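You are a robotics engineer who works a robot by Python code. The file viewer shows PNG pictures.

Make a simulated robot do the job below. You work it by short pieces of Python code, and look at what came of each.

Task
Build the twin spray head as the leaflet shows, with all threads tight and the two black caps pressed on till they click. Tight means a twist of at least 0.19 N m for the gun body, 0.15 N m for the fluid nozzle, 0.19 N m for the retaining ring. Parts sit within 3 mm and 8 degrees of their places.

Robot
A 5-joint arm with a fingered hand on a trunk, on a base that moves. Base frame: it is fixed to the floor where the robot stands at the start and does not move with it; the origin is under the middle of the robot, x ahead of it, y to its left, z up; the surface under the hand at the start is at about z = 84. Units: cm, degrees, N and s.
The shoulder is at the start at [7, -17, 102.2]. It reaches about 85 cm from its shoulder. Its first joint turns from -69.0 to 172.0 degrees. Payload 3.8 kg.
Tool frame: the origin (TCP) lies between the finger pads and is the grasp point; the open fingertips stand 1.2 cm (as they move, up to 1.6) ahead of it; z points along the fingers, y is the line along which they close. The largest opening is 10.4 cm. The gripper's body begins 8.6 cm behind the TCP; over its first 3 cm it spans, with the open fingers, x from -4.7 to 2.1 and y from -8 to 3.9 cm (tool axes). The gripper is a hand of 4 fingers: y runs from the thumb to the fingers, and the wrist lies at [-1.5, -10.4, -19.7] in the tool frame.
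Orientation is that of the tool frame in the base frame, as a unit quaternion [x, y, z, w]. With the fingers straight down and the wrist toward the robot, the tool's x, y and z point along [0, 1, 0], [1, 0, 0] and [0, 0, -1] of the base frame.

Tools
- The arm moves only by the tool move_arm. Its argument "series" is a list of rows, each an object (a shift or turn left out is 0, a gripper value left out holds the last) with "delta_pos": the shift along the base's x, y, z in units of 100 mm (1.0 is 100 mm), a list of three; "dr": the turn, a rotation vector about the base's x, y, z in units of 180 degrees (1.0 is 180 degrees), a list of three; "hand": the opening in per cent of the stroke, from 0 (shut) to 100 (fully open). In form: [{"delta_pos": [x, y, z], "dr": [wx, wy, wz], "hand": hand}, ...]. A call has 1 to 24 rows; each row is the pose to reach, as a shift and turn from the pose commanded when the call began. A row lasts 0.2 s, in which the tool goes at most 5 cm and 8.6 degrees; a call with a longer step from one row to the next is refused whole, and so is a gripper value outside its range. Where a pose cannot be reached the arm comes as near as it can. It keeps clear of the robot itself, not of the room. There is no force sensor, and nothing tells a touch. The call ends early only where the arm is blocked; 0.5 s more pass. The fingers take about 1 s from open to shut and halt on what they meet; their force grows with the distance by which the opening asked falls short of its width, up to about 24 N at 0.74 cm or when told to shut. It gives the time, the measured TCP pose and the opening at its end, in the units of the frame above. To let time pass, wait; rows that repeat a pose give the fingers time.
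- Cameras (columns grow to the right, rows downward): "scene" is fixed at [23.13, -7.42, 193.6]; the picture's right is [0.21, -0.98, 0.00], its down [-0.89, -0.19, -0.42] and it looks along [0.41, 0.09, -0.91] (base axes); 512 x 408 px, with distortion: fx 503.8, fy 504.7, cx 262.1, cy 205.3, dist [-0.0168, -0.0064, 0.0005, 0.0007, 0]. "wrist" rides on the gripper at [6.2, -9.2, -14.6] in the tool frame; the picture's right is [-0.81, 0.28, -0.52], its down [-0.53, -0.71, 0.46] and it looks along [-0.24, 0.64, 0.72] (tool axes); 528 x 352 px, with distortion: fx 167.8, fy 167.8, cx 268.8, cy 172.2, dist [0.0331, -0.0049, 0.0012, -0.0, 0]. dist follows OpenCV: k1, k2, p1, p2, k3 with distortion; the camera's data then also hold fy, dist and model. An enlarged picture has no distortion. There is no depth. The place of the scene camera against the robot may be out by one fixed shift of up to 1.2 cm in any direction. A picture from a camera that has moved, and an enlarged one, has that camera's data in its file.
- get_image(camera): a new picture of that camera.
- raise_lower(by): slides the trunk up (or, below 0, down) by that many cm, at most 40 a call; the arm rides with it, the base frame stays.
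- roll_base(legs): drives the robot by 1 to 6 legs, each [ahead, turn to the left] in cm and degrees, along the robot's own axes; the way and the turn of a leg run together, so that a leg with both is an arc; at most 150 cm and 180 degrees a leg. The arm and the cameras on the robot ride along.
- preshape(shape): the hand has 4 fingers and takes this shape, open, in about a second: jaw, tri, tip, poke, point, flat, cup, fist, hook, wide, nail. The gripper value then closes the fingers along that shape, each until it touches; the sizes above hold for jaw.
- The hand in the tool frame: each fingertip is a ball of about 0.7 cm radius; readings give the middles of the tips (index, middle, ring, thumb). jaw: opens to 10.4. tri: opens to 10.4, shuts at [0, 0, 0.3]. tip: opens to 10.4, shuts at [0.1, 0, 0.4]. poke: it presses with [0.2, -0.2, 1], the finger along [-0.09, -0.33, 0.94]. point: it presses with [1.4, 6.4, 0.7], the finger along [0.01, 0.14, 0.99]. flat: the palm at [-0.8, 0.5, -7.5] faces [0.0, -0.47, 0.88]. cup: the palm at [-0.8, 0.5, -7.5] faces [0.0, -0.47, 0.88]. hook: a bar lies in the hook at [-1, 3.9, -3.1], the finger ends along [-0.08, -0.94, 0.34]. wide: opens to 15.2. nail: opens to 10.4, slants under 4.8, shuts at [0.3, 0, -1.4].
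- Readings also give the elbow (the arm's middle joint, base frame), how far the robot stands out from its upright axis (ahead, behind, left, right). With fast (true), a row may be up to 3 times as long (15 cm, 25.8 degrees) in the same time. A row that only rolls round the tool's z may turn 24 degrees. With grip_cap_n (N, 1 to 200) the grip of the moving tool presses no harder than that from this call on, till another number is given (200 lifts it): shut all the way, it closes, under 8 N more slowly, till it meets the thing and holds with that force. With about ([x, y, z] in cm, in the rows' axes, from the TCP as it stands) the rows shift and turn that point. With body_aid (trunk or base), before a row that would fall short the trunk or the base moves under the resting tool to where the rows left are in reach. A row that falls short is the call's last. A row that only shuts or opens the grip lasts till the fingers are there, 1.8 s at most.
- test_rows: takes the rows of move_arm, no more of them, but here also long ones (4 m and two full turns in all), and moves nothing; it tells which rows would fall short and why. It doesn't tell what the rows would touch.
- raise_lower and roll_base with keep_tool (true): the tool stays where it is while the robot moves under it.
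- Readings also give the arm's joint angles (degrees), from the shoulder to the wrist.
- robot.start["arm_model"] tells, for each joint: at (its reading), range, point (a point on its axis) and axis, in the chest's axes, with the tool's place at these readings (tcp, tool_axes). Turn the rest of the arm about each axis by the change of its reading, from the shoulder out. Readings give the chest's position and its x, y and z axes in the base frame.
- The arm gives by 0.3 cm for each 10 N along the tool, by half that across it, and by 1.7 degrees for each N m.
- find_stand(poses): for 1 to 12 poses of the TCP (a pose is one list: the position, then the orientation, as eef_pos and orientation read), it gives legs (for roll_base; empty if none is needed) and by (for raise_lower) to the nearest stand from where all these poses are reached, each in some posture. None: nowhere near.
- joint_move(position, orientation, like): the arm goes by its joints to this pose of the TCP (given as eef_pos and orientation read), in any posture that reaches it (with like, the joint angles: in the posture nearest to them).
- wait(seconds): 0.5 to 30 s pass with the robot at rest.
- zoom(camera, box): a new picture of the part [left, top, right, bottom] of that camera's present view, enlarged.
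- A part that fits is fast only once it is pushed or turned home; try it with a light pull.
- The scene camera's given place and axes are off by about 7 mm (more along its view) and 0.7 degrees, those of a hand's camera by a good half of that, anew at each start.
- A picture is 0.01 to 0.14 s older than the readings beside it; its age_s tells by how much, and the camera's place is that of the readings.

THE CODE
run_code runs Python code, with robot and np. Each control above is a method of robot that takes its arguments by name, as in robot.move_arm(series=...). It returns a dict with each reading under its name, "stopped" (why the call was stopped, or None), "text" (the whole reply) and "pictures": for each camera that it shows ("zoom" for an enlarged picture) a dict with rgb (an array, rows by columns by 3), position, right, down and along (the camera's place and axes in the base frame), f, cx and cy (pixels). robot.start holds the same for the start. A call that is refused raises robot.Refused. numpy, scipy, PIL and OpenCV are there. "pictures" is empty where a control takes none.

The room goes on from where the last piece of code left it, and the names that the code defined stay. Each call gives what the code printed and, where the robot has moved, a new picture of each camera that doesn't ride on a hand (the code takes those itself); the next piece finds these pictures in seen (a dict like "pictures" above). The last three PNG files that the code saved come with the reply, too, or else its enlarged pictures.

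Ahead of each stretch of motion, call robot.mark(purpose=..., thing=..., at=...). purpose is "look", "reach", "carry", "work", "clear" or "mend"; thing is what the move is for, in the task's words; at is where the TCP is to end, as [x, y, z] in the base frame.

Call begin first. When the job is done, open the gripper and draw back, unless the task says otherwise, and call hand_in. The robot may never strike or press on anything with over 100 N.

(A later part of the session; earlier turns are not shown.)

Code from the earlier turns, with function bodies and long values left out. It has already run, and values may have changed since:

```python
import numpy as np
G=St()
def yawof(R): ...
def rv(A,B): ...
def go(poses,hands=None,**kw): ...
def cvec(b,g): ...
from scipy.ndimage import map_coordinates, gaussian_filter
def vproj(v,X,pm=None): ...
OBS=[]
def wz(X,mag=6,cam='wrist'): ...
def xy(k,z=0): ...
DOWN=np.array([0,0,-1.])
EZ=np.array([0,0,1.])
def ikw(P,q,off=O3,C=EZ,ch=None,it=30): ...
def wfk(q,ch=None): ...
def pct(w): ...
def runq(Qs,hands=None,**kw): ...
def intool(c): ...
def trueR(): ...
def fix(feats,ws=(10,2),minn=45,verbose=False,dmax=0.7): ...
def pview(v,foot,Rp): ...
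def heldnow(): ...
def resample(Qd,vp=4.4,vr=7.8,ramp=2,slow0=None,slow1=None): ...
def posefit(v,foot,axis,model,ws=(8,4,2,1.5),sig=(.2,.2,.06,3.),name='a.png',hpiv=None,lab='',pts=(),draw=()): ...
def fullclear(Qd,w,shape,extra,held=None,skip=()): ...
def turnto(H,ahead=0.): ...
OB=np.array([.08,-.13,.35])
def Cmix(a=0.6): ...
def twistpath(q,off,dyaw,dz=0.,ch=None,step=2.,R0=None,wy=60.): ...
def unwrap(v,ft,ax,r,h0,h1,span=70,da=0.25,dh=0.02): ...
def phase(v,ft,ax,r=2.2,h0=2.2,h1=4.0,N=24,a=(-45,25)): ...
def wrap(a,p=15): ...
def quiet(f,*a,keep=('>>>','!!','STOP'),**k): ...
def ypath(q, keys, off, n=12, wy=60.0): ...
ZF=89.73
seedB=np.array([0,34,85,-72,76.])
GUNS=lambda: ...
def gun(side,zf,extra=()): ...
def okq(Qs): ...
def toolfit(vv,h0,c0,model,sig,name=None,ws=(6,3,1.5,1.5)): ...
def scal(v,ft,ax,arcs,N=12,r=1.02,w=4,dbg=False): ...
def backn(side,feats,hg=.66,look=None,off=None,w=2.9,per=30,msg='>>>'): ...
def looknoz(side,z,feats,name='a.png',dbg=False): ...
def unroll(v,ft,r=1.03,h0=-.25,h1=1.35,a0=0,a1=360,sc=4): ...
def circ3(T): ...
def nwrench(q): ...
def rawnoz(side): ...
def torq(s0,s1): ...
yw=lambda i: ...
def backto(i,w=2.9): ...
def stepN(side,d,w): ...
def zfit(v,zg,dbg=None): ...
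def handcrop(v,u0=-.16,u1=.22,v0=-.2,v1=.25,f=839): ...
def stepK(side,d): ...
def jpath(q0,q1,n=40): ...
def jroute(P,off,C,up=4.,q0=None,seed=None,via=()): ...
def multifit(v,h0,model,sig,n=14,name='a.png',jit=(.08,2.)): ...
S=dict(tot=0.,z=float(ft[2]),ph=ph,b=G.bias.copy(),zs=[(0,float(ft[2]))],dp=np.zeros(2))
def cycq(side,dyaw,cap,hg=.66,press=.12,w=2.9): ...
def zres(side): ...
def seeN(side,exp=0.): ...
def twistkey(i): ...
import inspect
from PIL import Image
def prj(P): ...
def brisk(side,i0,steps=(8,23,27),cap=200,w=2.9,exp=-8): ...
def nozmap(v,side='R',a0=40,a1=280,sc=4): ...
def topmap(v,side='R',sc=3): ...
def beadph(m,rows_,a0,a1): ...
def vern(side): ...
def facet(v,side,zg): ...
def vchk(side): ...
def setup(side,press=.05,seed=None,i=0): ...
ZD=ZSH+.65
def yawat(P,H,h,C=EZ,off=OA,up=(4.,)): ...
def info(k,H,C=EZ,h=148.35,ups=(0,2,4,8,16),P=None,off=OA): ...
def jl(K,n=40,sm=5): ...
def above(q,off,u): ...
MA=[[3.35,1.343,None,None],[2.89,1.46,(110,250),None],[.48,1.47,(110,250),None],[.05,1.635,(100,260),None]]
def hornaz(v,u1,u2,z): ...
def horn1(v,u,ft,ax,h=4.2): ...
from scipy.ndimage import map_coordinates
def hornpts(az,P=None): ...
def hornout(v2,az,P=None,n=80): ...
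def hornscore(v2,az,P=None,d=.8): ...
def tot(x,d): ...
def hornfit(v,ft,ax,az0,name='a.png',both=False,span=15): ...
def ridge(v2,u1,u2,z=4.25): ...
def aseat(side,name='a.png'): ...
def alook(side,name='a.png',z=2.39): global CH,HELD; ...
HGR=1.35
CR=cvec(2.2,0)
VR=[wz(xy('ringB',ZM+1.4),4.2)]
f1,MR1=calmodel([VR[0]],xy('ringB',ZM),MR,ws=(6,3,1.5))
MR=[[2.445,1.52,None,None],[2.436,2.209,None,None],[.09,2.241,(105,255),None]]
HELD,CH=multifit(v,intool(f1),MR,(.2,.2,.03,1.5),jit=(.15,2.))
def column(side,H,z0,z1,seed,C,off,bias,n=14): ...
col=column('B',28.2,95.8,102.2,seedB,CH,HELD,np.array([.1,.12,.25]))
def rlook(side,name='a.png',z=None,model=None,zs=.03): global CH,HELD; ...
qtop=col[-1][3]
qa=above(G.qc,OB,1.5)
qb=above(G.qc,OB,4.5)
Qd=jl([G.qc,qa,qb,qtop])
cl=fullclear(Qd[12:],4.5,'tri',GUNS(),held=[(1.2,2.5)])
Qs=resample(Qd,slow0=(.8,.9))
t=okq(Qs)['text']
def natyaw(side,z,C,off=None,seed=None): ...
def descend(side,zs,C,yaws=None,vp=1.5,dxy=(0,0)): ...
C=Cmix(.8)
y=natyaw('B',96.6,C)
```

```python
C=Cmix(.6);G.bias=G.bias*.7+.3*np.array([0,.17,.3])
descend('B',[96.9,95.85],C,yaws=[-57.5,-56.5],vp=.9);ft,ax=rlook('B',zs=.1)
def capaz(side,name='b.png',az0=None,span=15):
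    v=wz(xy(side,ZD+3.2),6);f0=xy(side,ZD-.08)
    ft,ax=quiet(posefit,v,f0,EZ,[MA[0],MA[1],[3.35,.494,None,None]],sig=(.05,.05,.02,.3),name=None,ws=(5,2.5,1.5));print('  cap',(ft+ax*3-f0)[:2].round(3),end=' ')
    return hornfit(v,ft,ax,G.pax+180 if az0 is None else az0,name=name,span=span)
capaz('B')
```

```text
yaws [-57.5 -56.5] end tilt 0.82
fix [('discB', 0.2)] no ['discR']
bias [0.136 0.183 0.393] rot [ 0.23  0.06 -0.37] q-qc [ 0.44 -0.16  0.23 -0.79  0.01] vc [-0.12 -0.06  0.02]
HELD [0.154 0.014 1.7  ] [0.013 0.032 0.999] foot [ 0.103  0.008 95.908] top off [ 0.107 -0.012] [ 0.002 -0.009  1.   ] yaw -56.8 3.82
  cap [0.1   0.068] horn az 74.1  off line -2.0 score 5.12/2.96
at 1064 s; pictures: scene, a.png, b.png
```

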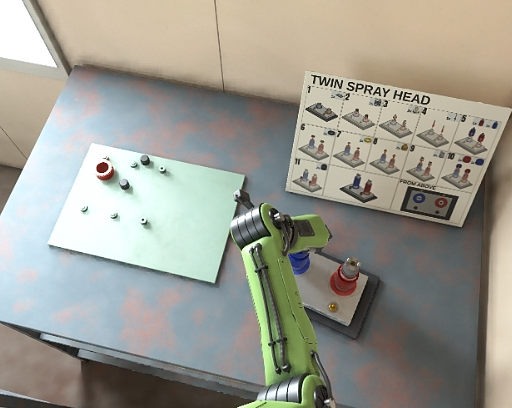

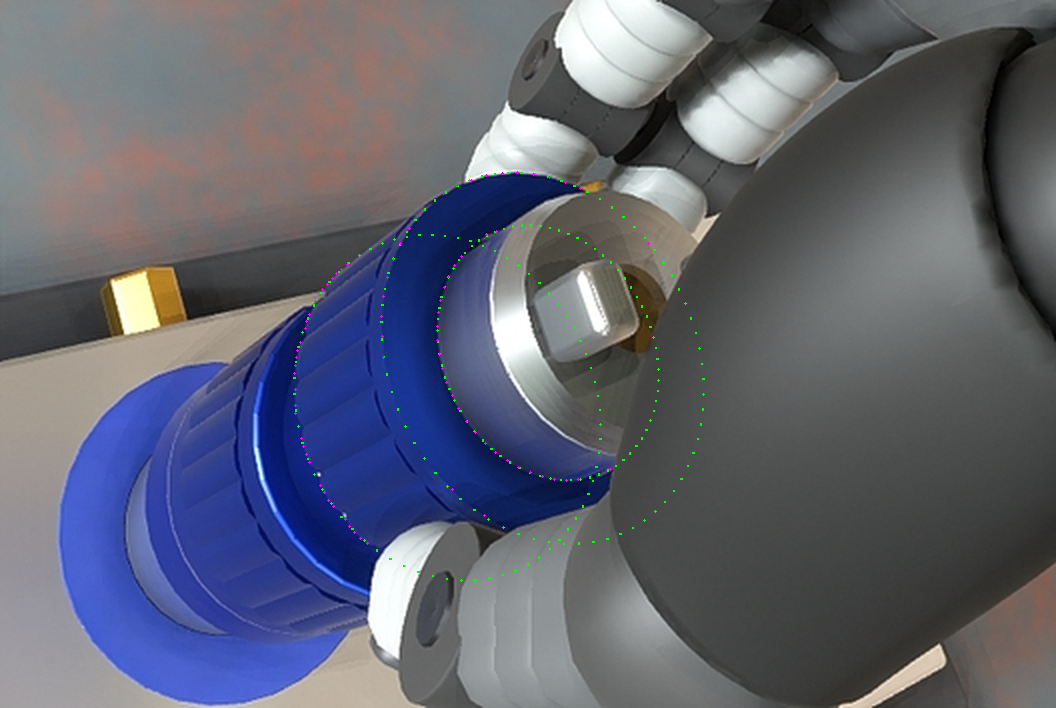

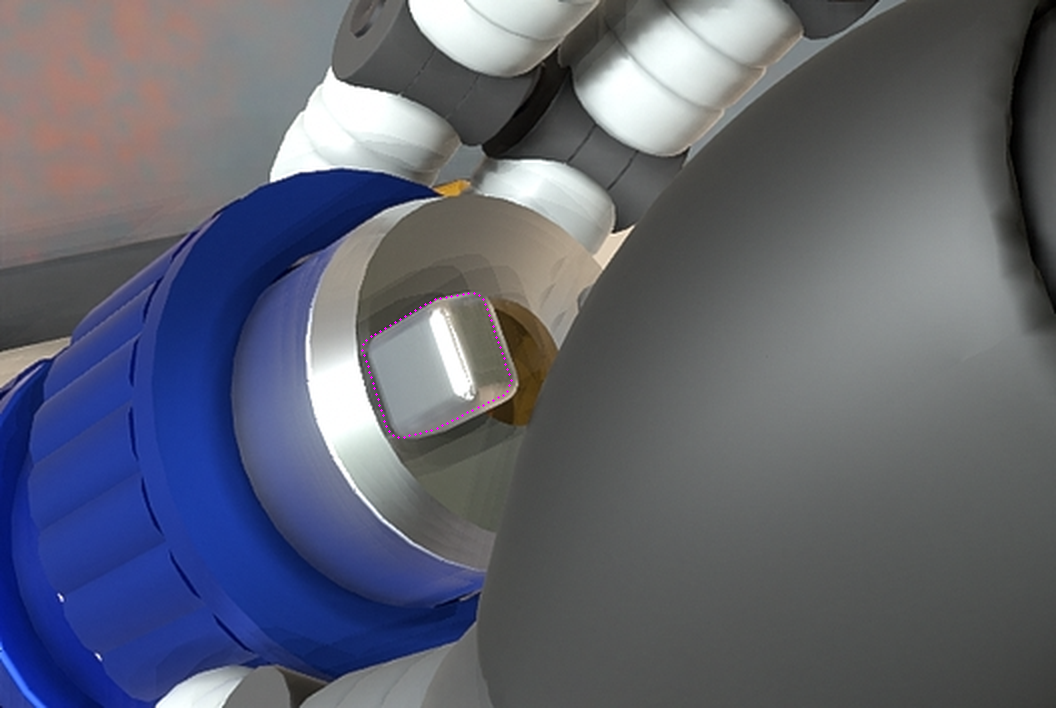

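```python
descend('B',[95.45],Cmix(.5),yaws=[-55.5],vp=.4);ft,ax=rlook('B',zs=.2);capaz('B')
```

```text
yaws [-55.5] end tilt 0.34
fix [('discB', 0.2)] no ['discR']
bias [0.136 0.187 0.519] rot [ 0.25 -0.14 -0.35] q-qc [ 0.46 -0.12  0.41 -0.77  0.08] vc [ 0.09 -0.   -0.05]
HELD [0.153 0.026 1.68 ] [0.012 0.042 0.999] foot [ 0.012 -0.001 95.596] top off [-0.001 -0.005] [-0.006 -0.002  1.   ] yaw -55.8 3.85
  cap [-0.016 -0.012] horn az 76.6  off line 0.5 score 4.36/2.45
at 1066 s; pictures: scene, a.png, b.png
```

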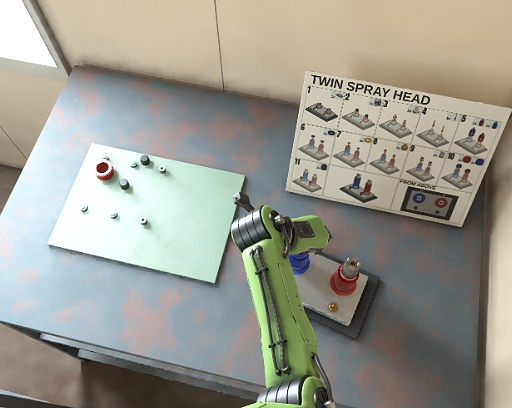

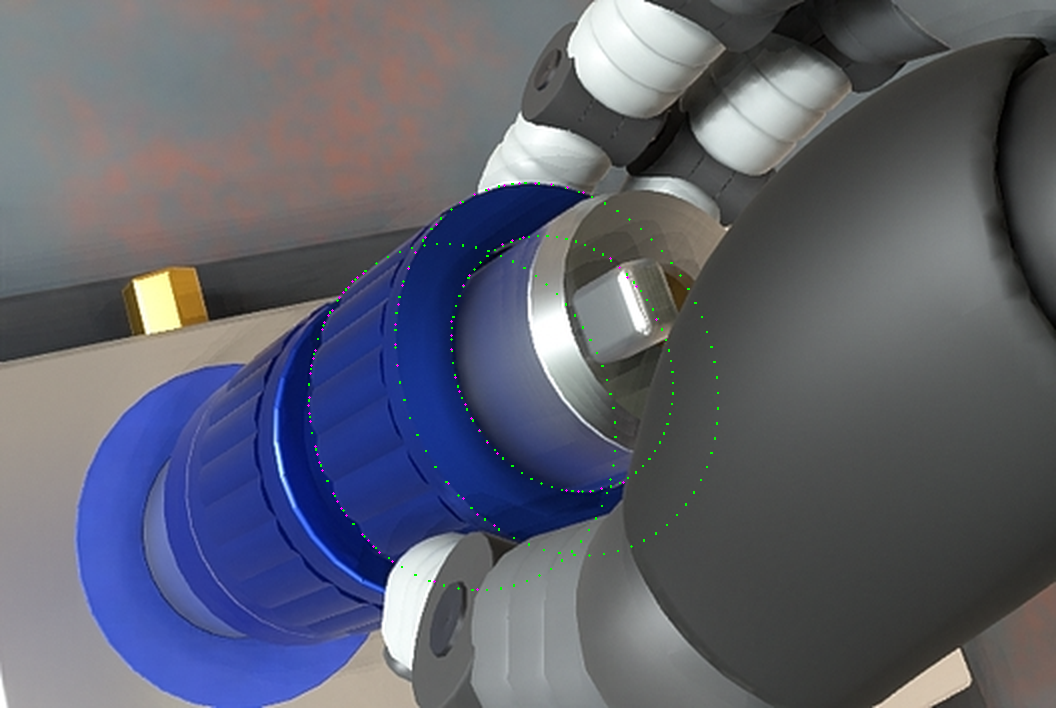

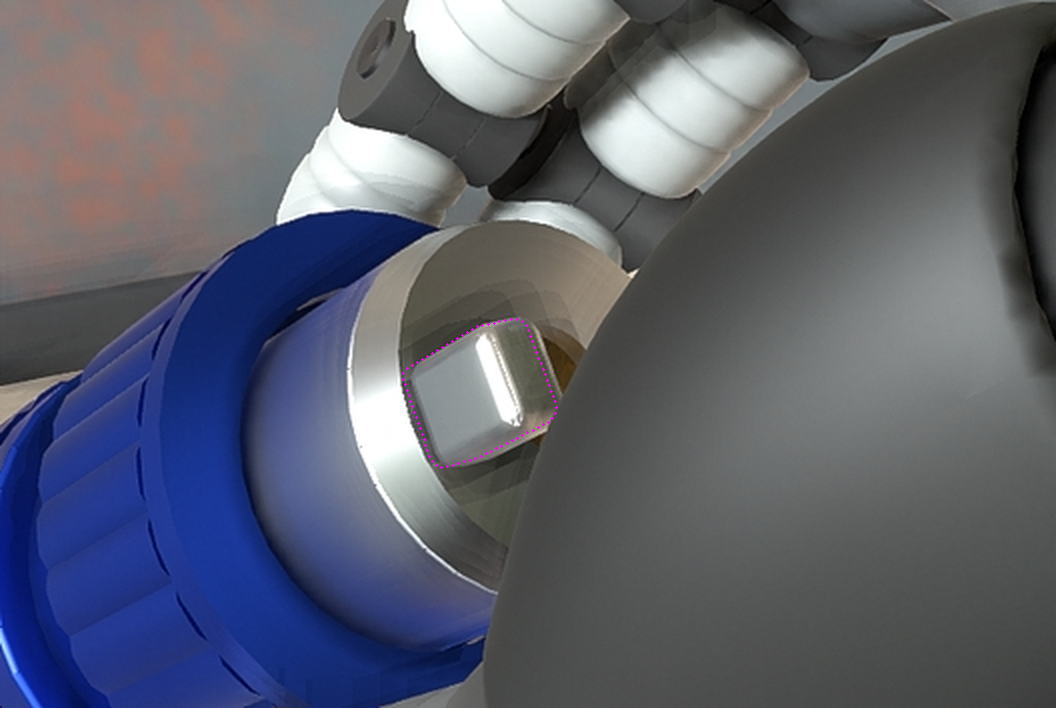

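```python
MRS=[[2.445,1.52,(115,245),None],[2.436,2.209,(60,250),None],[.09,2.241,(110,230),None]]
def ribph(v,ft,ax):
    p1=phase(v,ft,ax,r=2.24,h0=.4,h1=2.0,N=24,a=(-45,20))
    A,Hh,im=unwrap(v,ft,ax,2.24,2.1,2.36);a0=A.mean();m=(A>a0-50)&(A<a0+22);g=np.log(im.sum(2)+20);g=g-gaussian_filter(g,(0,30));w=np.hanning(m.sum())**.5
    c=(g[:,m]*w*np.exp(1j*np.radians(A[m]*24))).sum(1);j=np.argmax(abs(c));p2=(np.degrees(np.angle(-c[j]))/24)%15
    return p1,round(p2,1),round(abs(c[j])/w.sum(),3),round(Hh[j],2)
def lookring(side,z,name='a.png'):
    fix(['discB','discR']);v=wz(xy(side,z+1.4),4.5);G.vr=v
    ft,ax=posefit(v,xy(side,z),EZ,MRS,name=name,sig=(.03,.03,.1,.5));ph=ribph(v,ft,ax)
    print('   foot',(ft-xy(side,0)).round(3),'intool',intool(ft+ax*HGR).round(2),'phase',ph,'yaw %.1f'%yawof(trueR()));return ft,ax,ph
ft,ax,ph=lookring('B',95.6)
OR=HELD-CH*HGR;print(OR)
Qd,res=twistpath(G.qc,OR,-80,-.03);print(res.round(1)[::4],Qd[-1].round(),fullclear(Qd,4.4,'tri',gun('R',ZF)+[g for g in gun('B',ZF) if g[3]<1.5]))
```

```text
fix [('discB', 0.2), ('discB', 0.2)] no ['discR']
bias [0.137 0.184 0.507] rot [ 0.25 -0.14 -0.35] q-qc [ 0.46 -0.12  0.41 -0.77  0.08] vc [ 0.09 -0.01 -0.06]
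 moved [ 0.007  0.    -0.001] piv [-0.001  0.    -0.001] axis [-0.005 -0.     1.   ] tilt 0.3 inliers [47, 37, 37] []
   foot [ 0.007  0.    95.599] intool [ 0.14 -0.04  0.32] phase ((np.float64(12.1), np.float64(0.59)), np.float64(4.3), np.float64(0.13), np.float64(2.12)) yaw -55.8
[ 0.137 -0.03   0.332]
[0.  1.2 2.  2.5 2.8 2.6 2.1 1.3 0.2 1.2 2.7] [  35.   28.   39. -107.  140.] {'gunB': (0.46, 0.8), 'gunR': (3.09, 0.44)}
at 1066 s; pictures: a.png
```

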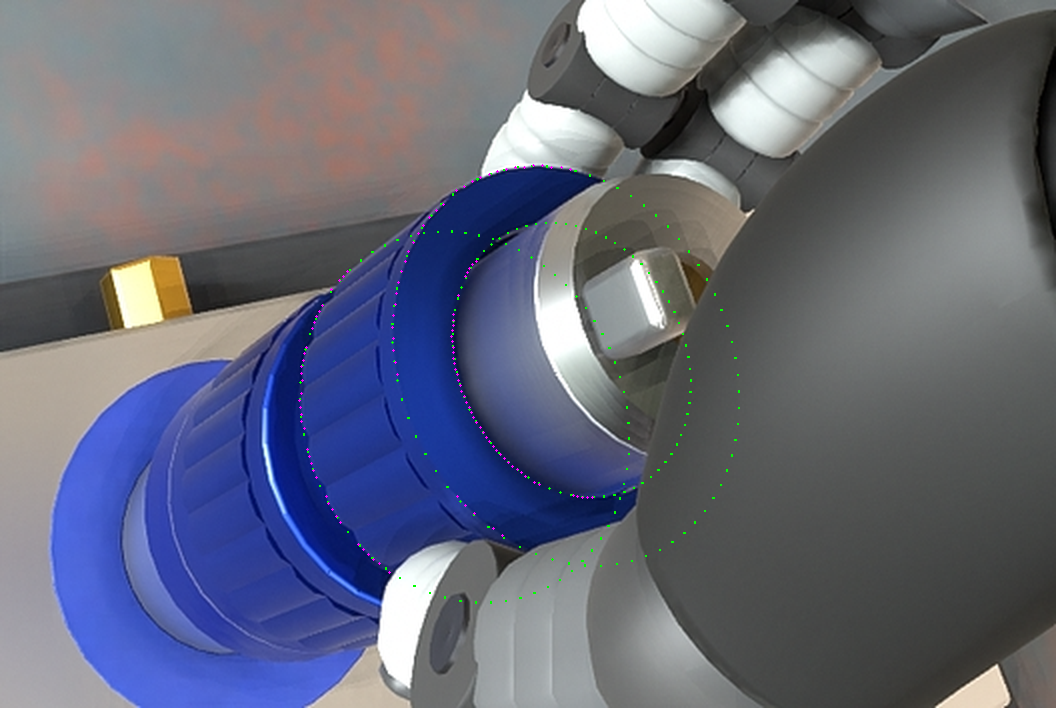

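```python
S.clear();S.update(tot=0.,z=95.6,ph=ph[1],b=np.array([.14,.17,.3]),zs=[],dp=np.zeros(2),C=CR.copy(),i=0)
robot.mark(purpose='work',thing='retaining ring',at=list(map(float,G.p)))
y0=yawof(trueR());G.tw=Qd[:39];G.tw0=G.qc.copy()
Qs=resample(G.tw,ramp=1);runq(Qs,[0]*len(Qs),grip_cap_n=10)
ft,ax,ph=lookring('B',95.57);hand=yawof(trueR())-y0;print('hand',hand,'lag',wrap(ph[1]-S['ph']-hand,15));capaz('B',span=40);print(G.st['fingertips'])
```

```text
fix [('discB', 0.2), ('discR', 0.2)] no []
bias [0.185 0.267 0.396] rot [ 0.1  -0.31 -0.68] q-qc [ 0.8  -0.1  -0.65  0.06  0.61] vc [-0.06 -0.14 -0.06]
 moved [0.002 0.006 0.01 ] piv [0.003 0.011 0.01 ] axis [0.    0.003 1.   ] tilt 0.2 inliers [31, 34, 32] []
   foot [ 0.002  0.006 95.58 ] intool [0.15 0.04 0.19] phase ((np.float64(0.4), np.float64(0.64)), np.float64(7.4), np.float64(0.149), np.float64(2.12)) yaw -132.1
hand -76.29349310669483 lag 4.3934931066948195
  cap [ 0.001 -0.02 ] horn az 56.6  off line -19.5 score 1.23/0.99
[[0.88, 2.61, 0.42], [-0.95, 2.62, 0.39], [-2.53, -0.37, -6.61], [-0.15, -2.67, 0.33]]
at 1068 s; pictures: scene, a.png, b.png
```

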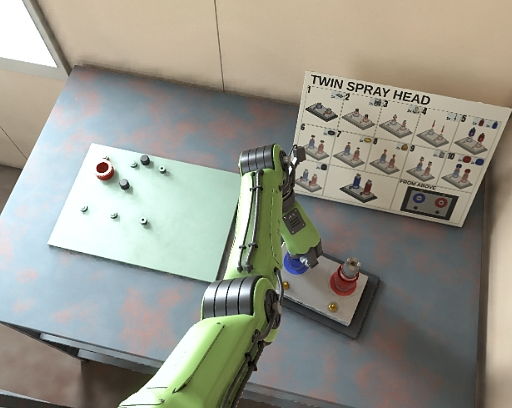

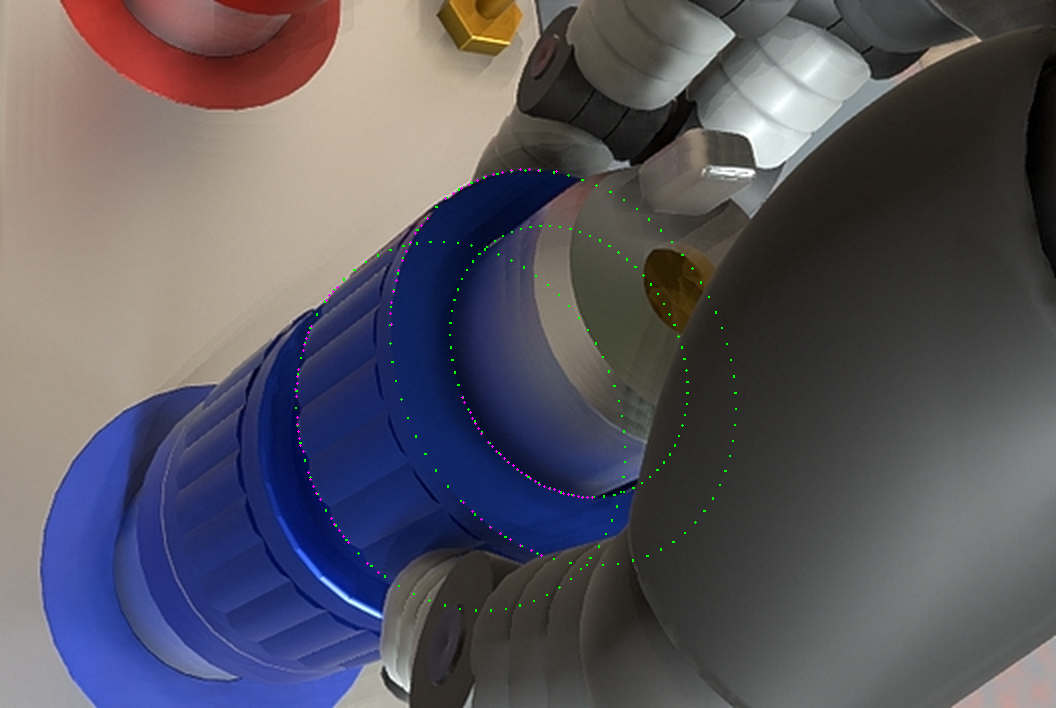

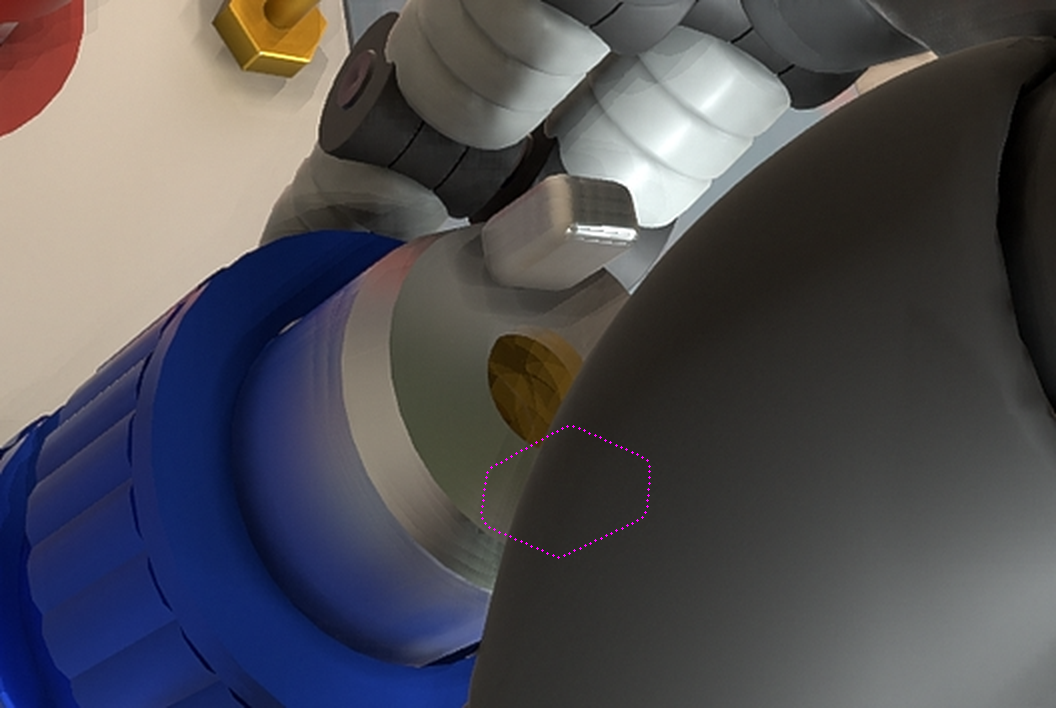

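```python
capaz('B',az0=G.pax,span=40)
for L in G.log[-9:]: print(L['time_s'],L['fingertips'][2])
print([(L['time_s'],L['fingertips'][2]) for L in G.log if L.get('shape')=='tri' and L['fingertips'][2][2]<-6.1][:20])
z=robot.zoom(camera='scene',box=[265,215,345,290])['pictures']['zoom']['rgb'];Image.fromarray(z).resize((z.shape[1]*2,z.shape[0]*2),Image.LANCZOS).save('c.png')
```

```text
cap [ 0.001 -0.021] horn az -105.9  off line -2.0 score 4.35/2.52
1053.5 [-2.5, -0.75, -5.65]
1054.8 [-2.46, -0.72, -5.82]
1058.4 [-2.49, -0.67, -6.3]
1060.5 [-2.57, -0.49, -6.38]
1062.0 [-2.57, -0.49, -6.38]
1063.0 [-2.57, -0.49, -6.38]
1064.3 [-2.57, -0.49, -6.38]
1065.5 [-2.57, -0.49, -6.38]
1068.3 [-2.53, -0.37, -6.61]
[(26.8, [-2.47, -0.47, -6.55]), (28.2, [-2.55, -0.41, -6.65]), (28.8, [-2.55, -0.41, -6.65]), (39.4, [-2.46, -0.49, -6.5]), (40.8, [-2.47, -0.41, -6.5]), (51.6, [-2.53, -0.51, -6.52]), (52.9, [-2.53, -0.51, -6.52]), (54.4, [-2.5, -0.35, -6.5]), (66.1, [-2.52, -0.5, -6.47]), (67.2, [-2.52, -0.5, -6.47]), (68.4, [-2.52, -0.5, -6.47]), (147.1, [-2.47, -0.38, -6.62]), (149.2, [-2.47, -0.38, -6.62]), (151.3, [-2.47, -0.38, -6.62]), (152.9, [-2.47, -0.38, -6.62]), (153.7, [-2.47, -0.38, -6.62]), (154.4, [-2.47, -0.38, -6.62]), (160.1, [-2.46, -0.5, -6.63]), (166.7, [-2.51, -0.48, -6.47]), (173.4, [-2.46, -0.54, -6.44])]
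at 1068 s; pictures: b.png, c.png
```

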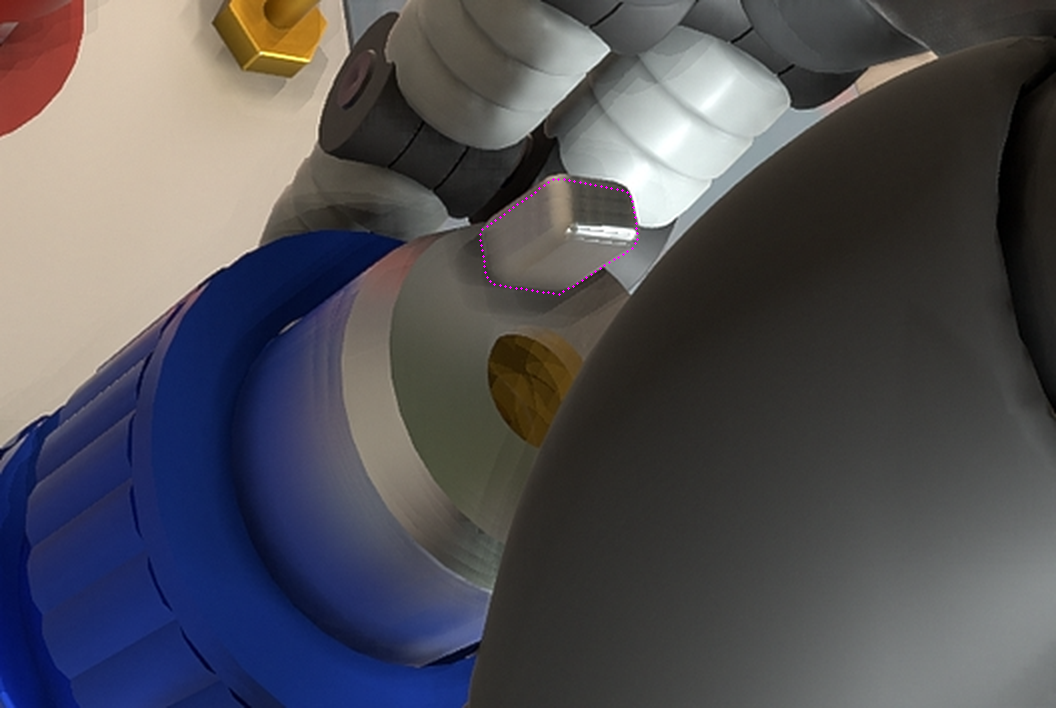

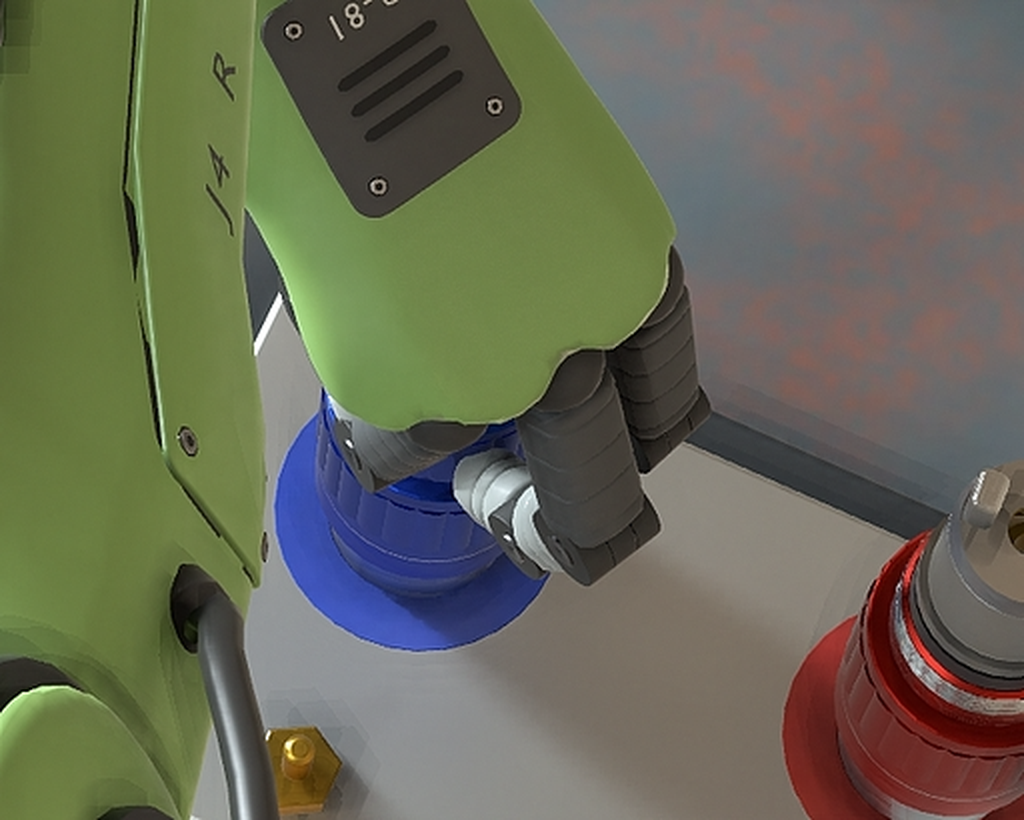

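```python
S['tot']=-71.9;S['ph']=7.4;S['z']=95.58;ORG=np.array([.12,-.04,.35]);S['C']=cvec(2.3,0.5);S['seed']=G.tw0.copy();S['lag']=4.
def plan_stroke(side,dyaw,press):
    q0,e=ikw(xy(side,S['z']+HGR)-S['b'],S['seed'],ORG,S['C']);assert e<.01
    q1,e=ikw(xy(side,S['z']+HGR)-S['b']-[0,0,press],q0,ORG,S['C']);Qd,res=twistpath(q1,ORG,dyaw,-.03,step=1.);assert len(Qd)==abs(dyaw)+1 and res.max()<3.4,(len(Qd),res.max())
    return q0,Qd,res
def rsee(side,exp=None,name='a.png'):
    ft,ax,ph=quiet(lookring,side,S['z'],name);ok=any(o['f']=='disc'+side for o in OBS if o['v']['key']==len(G.log))
    az=quiet(capaz,side,az0=G.pax+S.get('h',0) if yawof(G.R)<-105 else G.pax+180+S.get('h',0),span=14);S['hn']=wrap(az-G.pax,180)
    return ft,ax,ph,ok
def cycr(side,dyaw=-76,press=.08,cap=10,w=5.9):
    q0,Qd,res=plan_stroke(side,dyaw,press)
    Qb=G.tw[::-1];Qb=Qb+(q0-Qb[-1])*np.linspace(0,1,len(Qb))[:,None]**.5;Qb=resample(Qb,vr=8.3,ramp=1);Qs=resample(Qd,vr=8.0,ramp=1)
    P=[G.cmd]+[wfk(q) for q in Qb];Hd=[pct(w)]*len(P);P+=[P[-1]]+[wfk(q) for q in Qs];Hd+=[0]*(len(Qs)+1)
    ok=go(P,Hd,grip_cap_n=cap);G.qc=Qs[-1].copy();G.tw=Qd;G.tw0=q0
    hand=yawof(wfk(Qd[-1])[1])-yawof(wfk(q0)[1]);S['z']+=hand/360*.15
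    ft,ax,ph,seen_=rsee(side);lag=wrap(ph[1]-S['ph']-hand-S['lag'],15)+S['lag'];S['ph']=ph[1];S['tot']+=hand+lag;S['z']=.5*S['z']+.5*float(ft[2]);S['zs'].append((S['tot'],float(ft[2])))
    it=intool(ft+ax*HGR);T=np.array(G.st['fingertips'])[[0,1,3]]
    print('rows %d hand %.1f lag %.1f (%.1f) tot %.0f z %.3f horn %.1f it %s bias %s op %.2f thumbx %.2f rt %.2f yawlag %.2f t %.0f'%(len(P),hand,lag,wrap(ph[0][0]-ph[1]-7.9,15),S['tot'],ft[2],S['hn'],it.round(2),G.bias.round(2),G.st['opening'],T[2,0],circ3(T)[1],(rv(trueR(),G.cmd[1])[2]+rv(G.R,G.cmd[1])[2])/2,G.st['time_s']))
    return ok and seen_ and abs(S['hn'])<5.5 and lag<8.5 and circ3(T)[1]>2.55
print(cycr('B'))
```

```text
rows 25 hand -75.7 lag 1.3 (0.1) tot -146 z 95.543 horn -2.0 it [0.21 0.01 0.35] bias [0.11 0.28 0.38] op 3.76 thumbx 0.04 rt 2.69 yawlag -0.64 t 1076
True
at 1076 s; pictures: scene, a.png, b.png
```

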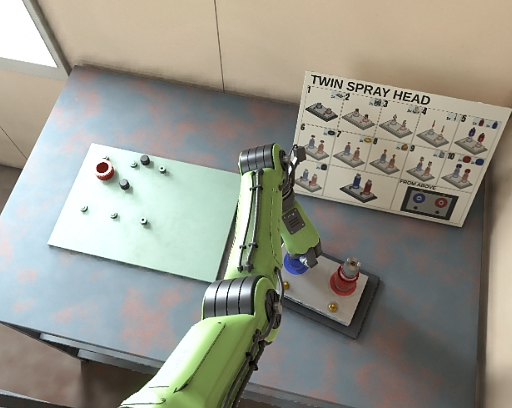

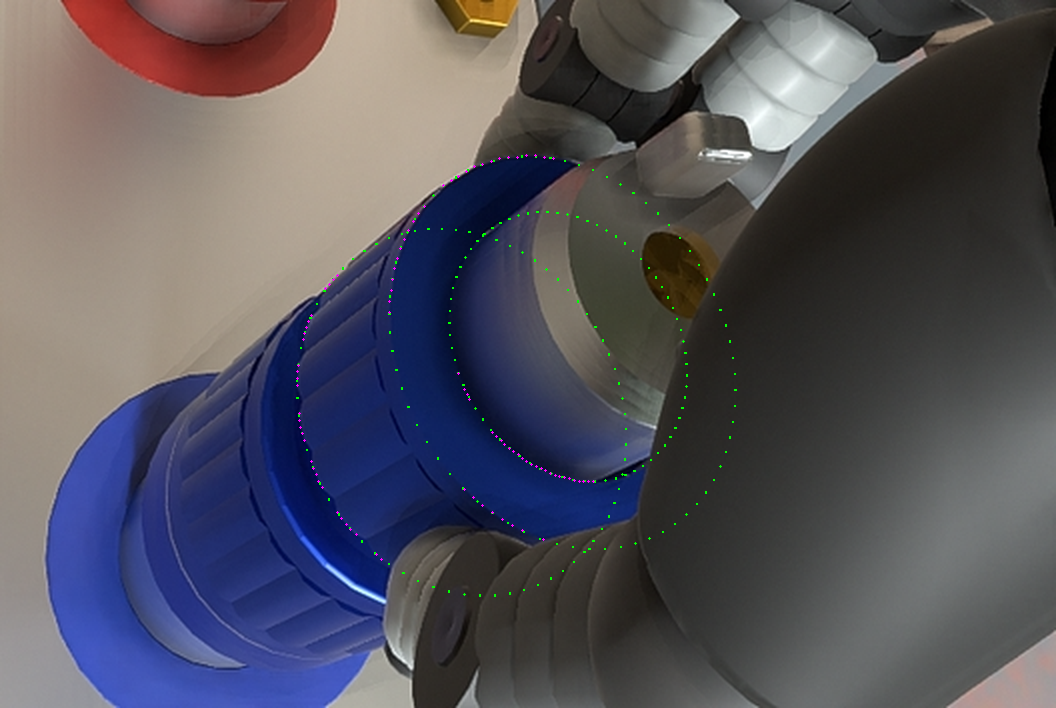

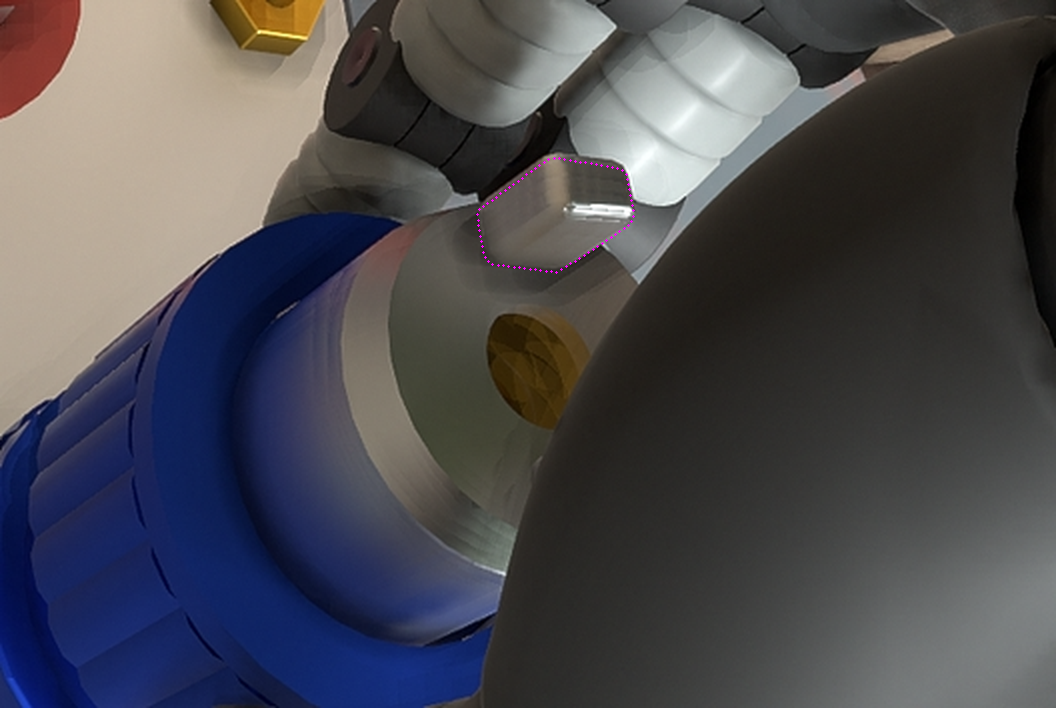

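```python
def cycr(side,dyaw=-76,press=.06,cap=7,w=5.9):
    q0,Qd,res=plan_stroke(side,dyaw,press)
    Qb=G.tw[::-1];Qb=Qb+(q0-Qb[-1])*np.linspace(0,1,len(Qb))[:,None]**.5;Qb=resample(Qb,vr=8.45,ramp=1);Qs=resample(Qd,vr=8.45,ramp=1)
    P=[G.cmd]+[wfk(q) for q in Qb];Hd=[pct(w)]*len(P);P+=[P[-1]]+[wfk(q) for q in Qs];Hd+=[0]*(len(Qs)+1)
    ok=go(P,Hd,grip_cap_n=cap);G.qc=Qs[-1].copy();G.tw=Qd;G.tw0=q0
    hand=yawof(wfk(Qd[-1])[1])-yawof(wfk(q0)[1]);S['z']+=hand/360*.15
    ft,ax,ph,seen_=rsee(side);lag=wrap(ph[1]-S['ph']-hand-S['lag'],15)+S['lag'];S['ph']=ph[1];S['tot']+=hand+lag;S['z']=.5*S['z']+.5*float(ft[2]);S['zs'].append((S['tot'],float(ft[2])))
    it=intool(ft+ax*HGR);T=np.array(G.st['fingertips'])[[0,1,3]]
    print('rows %d hand %.1f lag %.1f (%.1f) tot %.0f z %.3f horn %.1f it %s bias %s op %.2f thumbx %.2f rt %.2f yawlag %.2f t %.0f'%(len(P),hand,lag,wrap(ph[0][0]-ph[1]-7.9,15),S['tot'],ft[2],S['hn'],it.round(2),G.bias.round(2),G.st['opening'],T[2,0],circ3(T)[1],(rv(trueR(),G.cmd[1])[2]+rv(G.R,G.cmd[1])[2])/2,G.st['time_s']))
    return ok and seen_ and abs(S['hn'])<5.5 and lag<8.5 and circ3(T)[1]>2.55
S['b']=np.array([.12,.22,.33])
for k in range(5):
    if not cycr('B'): break
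```

```text
rows 24 hand -75.7 lag 5.0 (0.2) tot -217 z 95.508 horn -2.0 it [ 0.2  -0.03  0.31] bias [0.08 0.3  0.34] op 3.81 thumbx 0.00 rt 2.71 yawlag -0.67 t 1083
rows 24 hand -75.7 lag 4.7 (0.1) tot -288 z 95.506 horn -2.0 it [ 0.11 -0.02  0.31] bias [0.15 0.22 0.37] op 3.76 thumbx 0.00 rt 2.71 yawlag -0.50 t 1090
rows 24 hand -75.7 lag 4.8 (0.2) tot -359 z 95.455 horn -2.0 it [ 0.17 -0.03  0.27] bias [0.08 0.28 0.3 ] op 3.97 thumbx -0.12 rt 2.82 yawlag -0.36 t 1097
rows 24 hand -75.7 lag 5.9 (0.1) tot -429 z 95.429 horn -2.0 it [ 0.09 -0.02  0.29] bias [0.16 0.22 0.33] op 3.71 thumbx -0.12 rt 2.76 yawlag -0.32 t 1104
rows 24 hand -75.7 lag 5.7 (0.3) tot -499 z 95.380 horn -2.0 it [ 0.12 -0.05  0.29] bias [0.12 0.21 0.31] op 3.74 thumbx 0.02 rt 2.77 yawlag -0.54 t 1110
at 1110 s; pictures: scene, a.png, b.png
```

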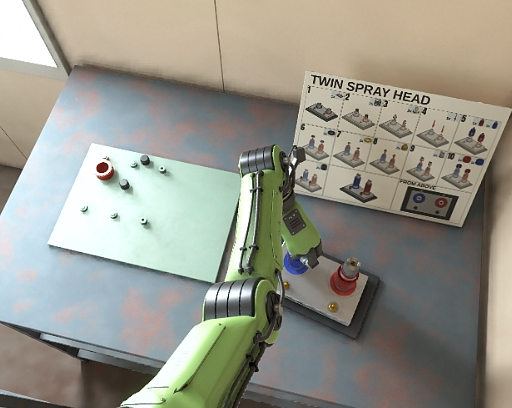

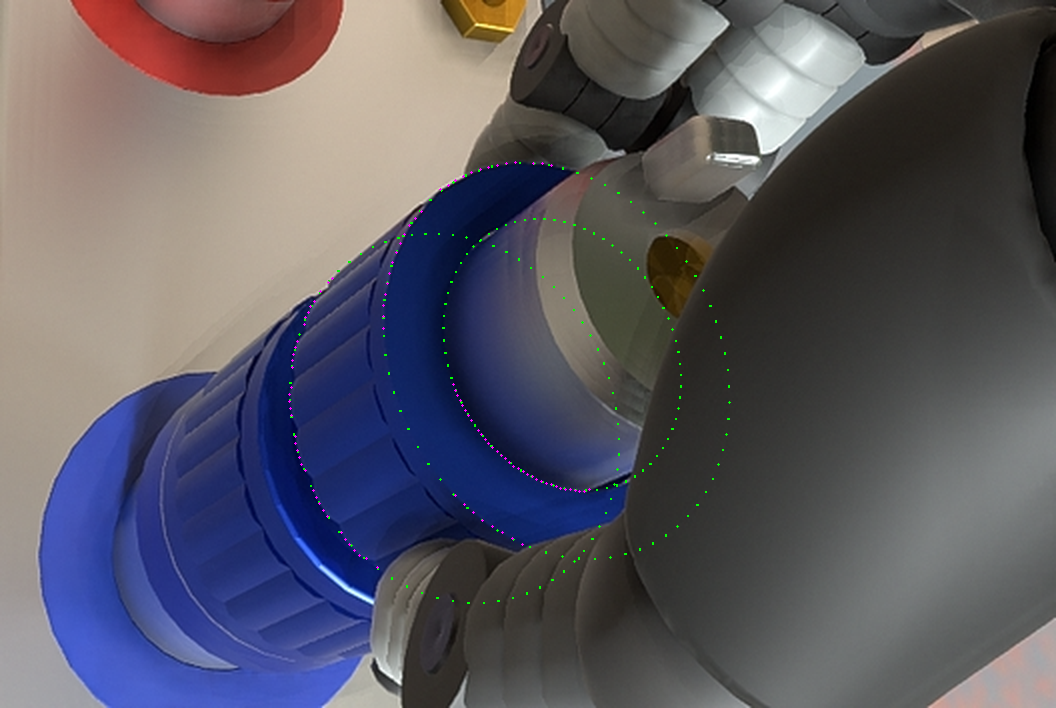

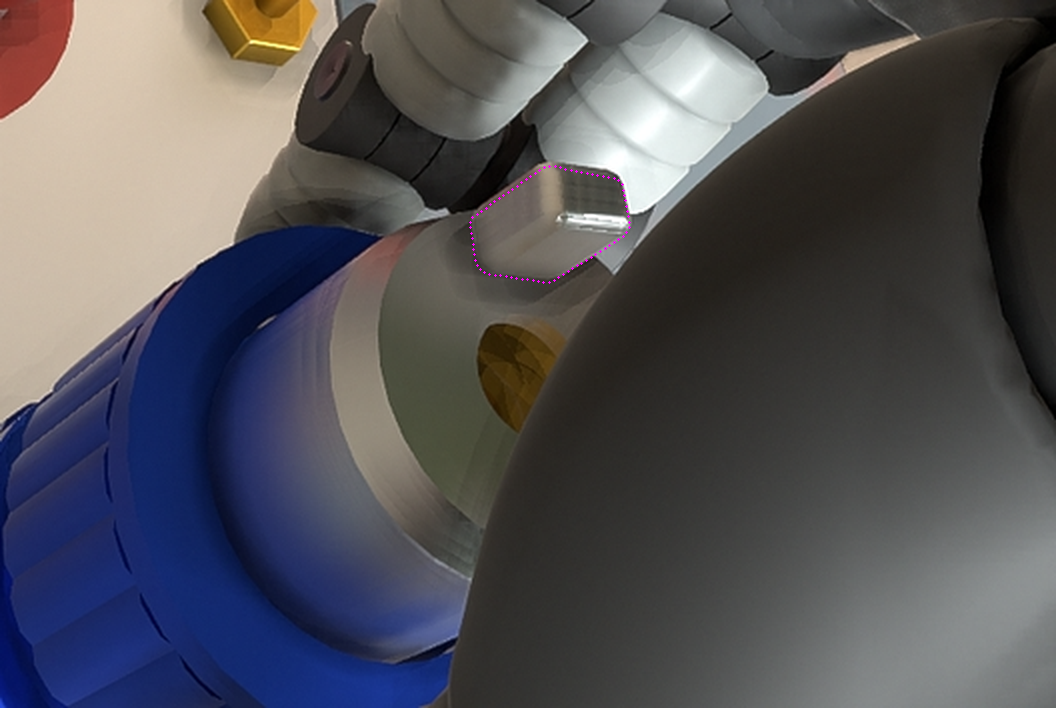

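```python
A=np.radians(np.linspace(-40,40,60));v2=pview(VR[0],f1,np.eye(3));a0=np.arctan2(-v2['position'][1],-v2['position'][0])
hs=np.arange(2.5,1.9,-.02);pr=[map_coordinates(v2['sm'][...,2],vproj(v2,np.c_[1.52*np.cos(a0+A),1.52*np.sin(a0+A),h+0*A])[:,::-1].T,order=1).mean() for h in hs]
print([(round(h,2),round(p)) for h,p in zip(hs,pr)])
S['lag']=5.
for k in range(7):
    if not cycr('B'): break
```

```text
[(np.float64(2.5), 90), (np.float64(2.48), 87), (np.float64(2.46), 84), (np.float64(2.44), 79), (np.float64(2.42), 75), (np.float64(2.4), 72), (np.float64(2.38), 70), (np.float64(2.36), 68), (np.float64(2.34), 67), (np.float64(2.32), 67), (np.float64(2.3), 67), (np.float64(2.28), 66), (np.float64(2.26), 66), (np.float64(2.24), 65), (np.float64(2.22), 64), (np.float64(2.2), 62), (np.float64(2.18), 60), (np.float64(2.16), 57), (np.float64(2.14), 55), (np.float64(2.12), 52), (np.float64(2.1), 50), (np.float64(2.08), 49), (np.float64(2.06), 48), (np.float64(2.04), 48), (np.float64(2.02), 48), (np.float64(2.0), 47), (np.float64(1.98), 47), (np.float64(1.96), 47), (np.float64(1.94), 47), (np.float64(1.92), 47), (np.float64(1.9), 47)]
rows 24 hand -75.8 lag 1.7 (0.2) tot -573 z 95.354 horn -2.0 it [ 0.11 -0.07  0.29] bias [0.12 0.19 0.32] op 3.75 thumbx 0.02 rt 2.76 yawlag -0.68 t 1118
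rows 24 hand -75.8 lag 9.1 (0.1) tot -640 z 95.341 horn -2.0 it [ 0.16 -0.06  0.27] bias [0.08 0.24 0.32] op 3.74 thumbx 0.02 rt 2.76 yawlag -0.43 t 1125
at 1125 s; pictures: scene, a.png, b.png
```

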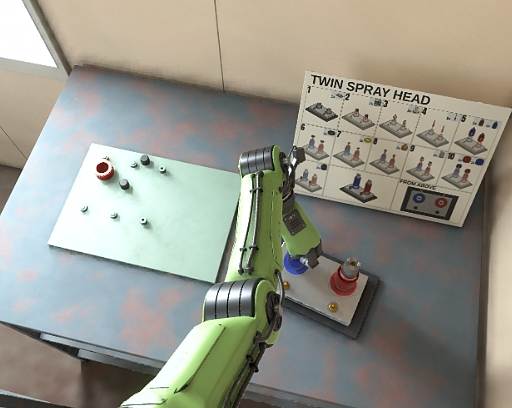

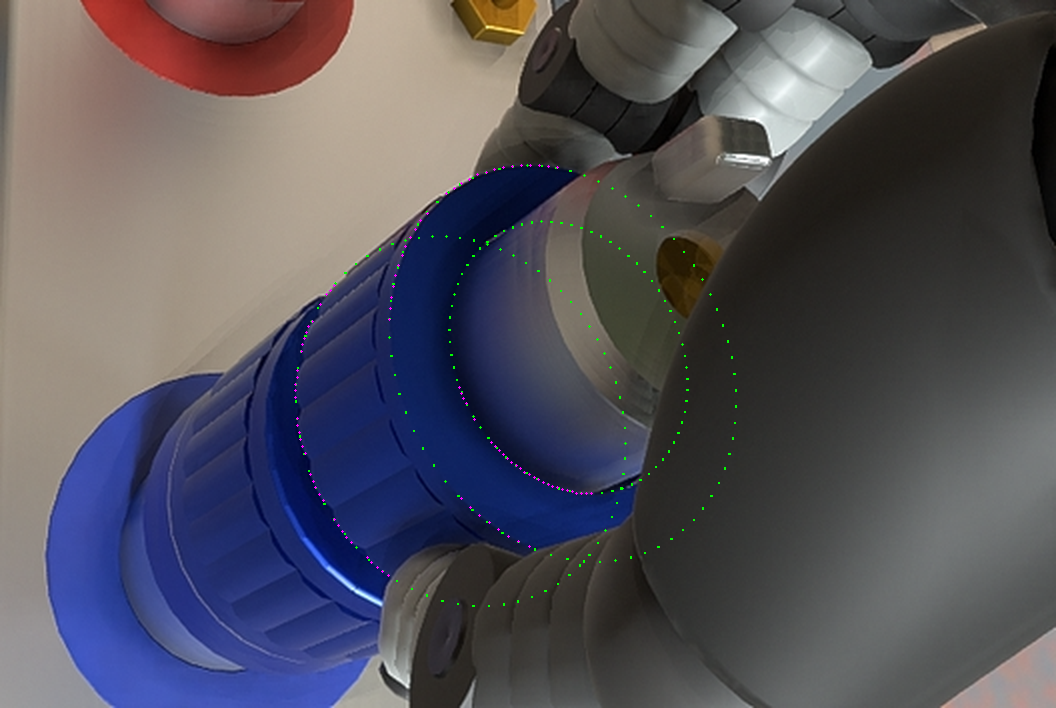

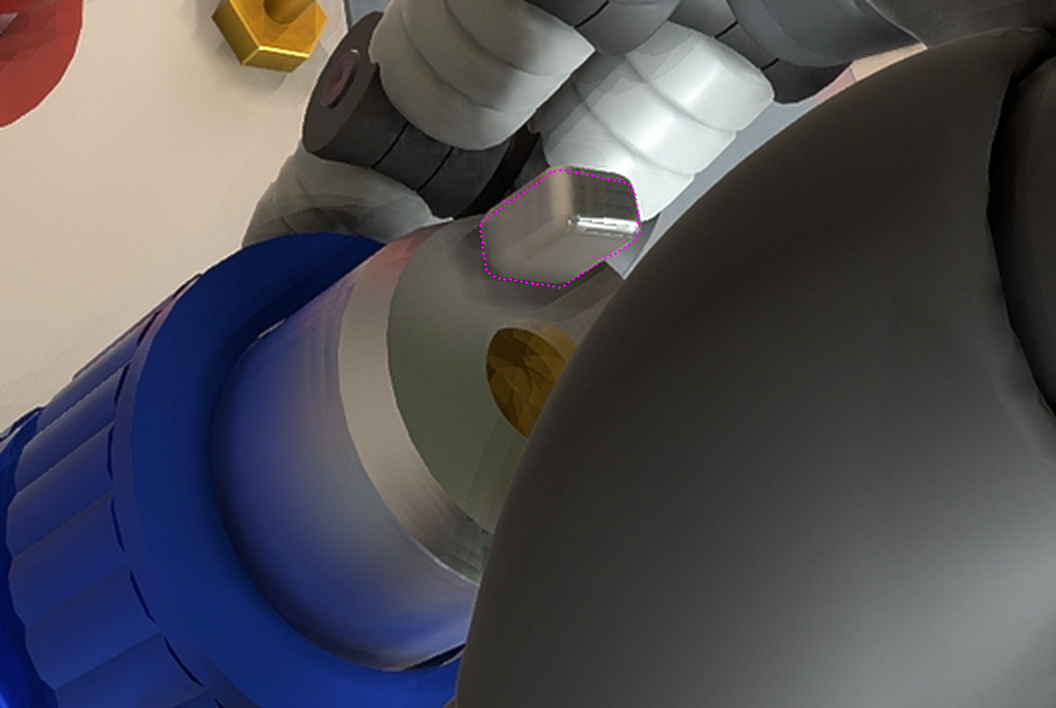

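```python
src=inspect.getsource(cycr).replace('lag<8.5','lag<11.5');exec(src)
while S['tot']>-980:
    if not cycr('B'): break
```

```text
rows 24 hand -75.8 lag 3.1 (0.2) tot -712 z 95.320 horn -2.0 it [0.13 0.01 0.25] bias [0.16 0.26 0.31] op 3.79 thumbx 0.01 rt 2.74 yawlag -0.65 t 1132
rows 24 hand -75.8 lag 3.0 (0.2) tot -785 z 95.267 horn -2.0 it [ 0.09 -0.02  0.3 ] bias [0.17 0.21 0.32] op 3.84 thumbx -0.11 rt 2.75 yawlag -0.30 t 1139
rows 24 hand -75.8 lag 5.3 (-0.0) tot -856 z 95.237 horn -2.0 it [ 0.1  -0.04  0.29] bias [0.14 0.2  0.33] op 3.84 thumbx -0.03 rt 2.73 yawlag -0.50 t 1146
rows 24 hand -75.8 lag 4.5 (0.2) tot -927 z 95.203 horn -2.0 it [ 0.17 -0.05  0.27] bias [0.08 0.26 0.31] op 3.70 thumbx -0.13 rt 2.72 yawlag -0.49 t 1153
rows 24 hand -75.8 lag 1.5 (0.0) tot -1001 z 95.187 horn -2.0 it [ 0.12 -0.03  0.36] bias [0.14 0.23 0.41] op 3.85 thumbx 0.00 rt 2.77 yawlag -0.53 t 1160
at 1160 s; pictures: scene, a.png, b.png
```

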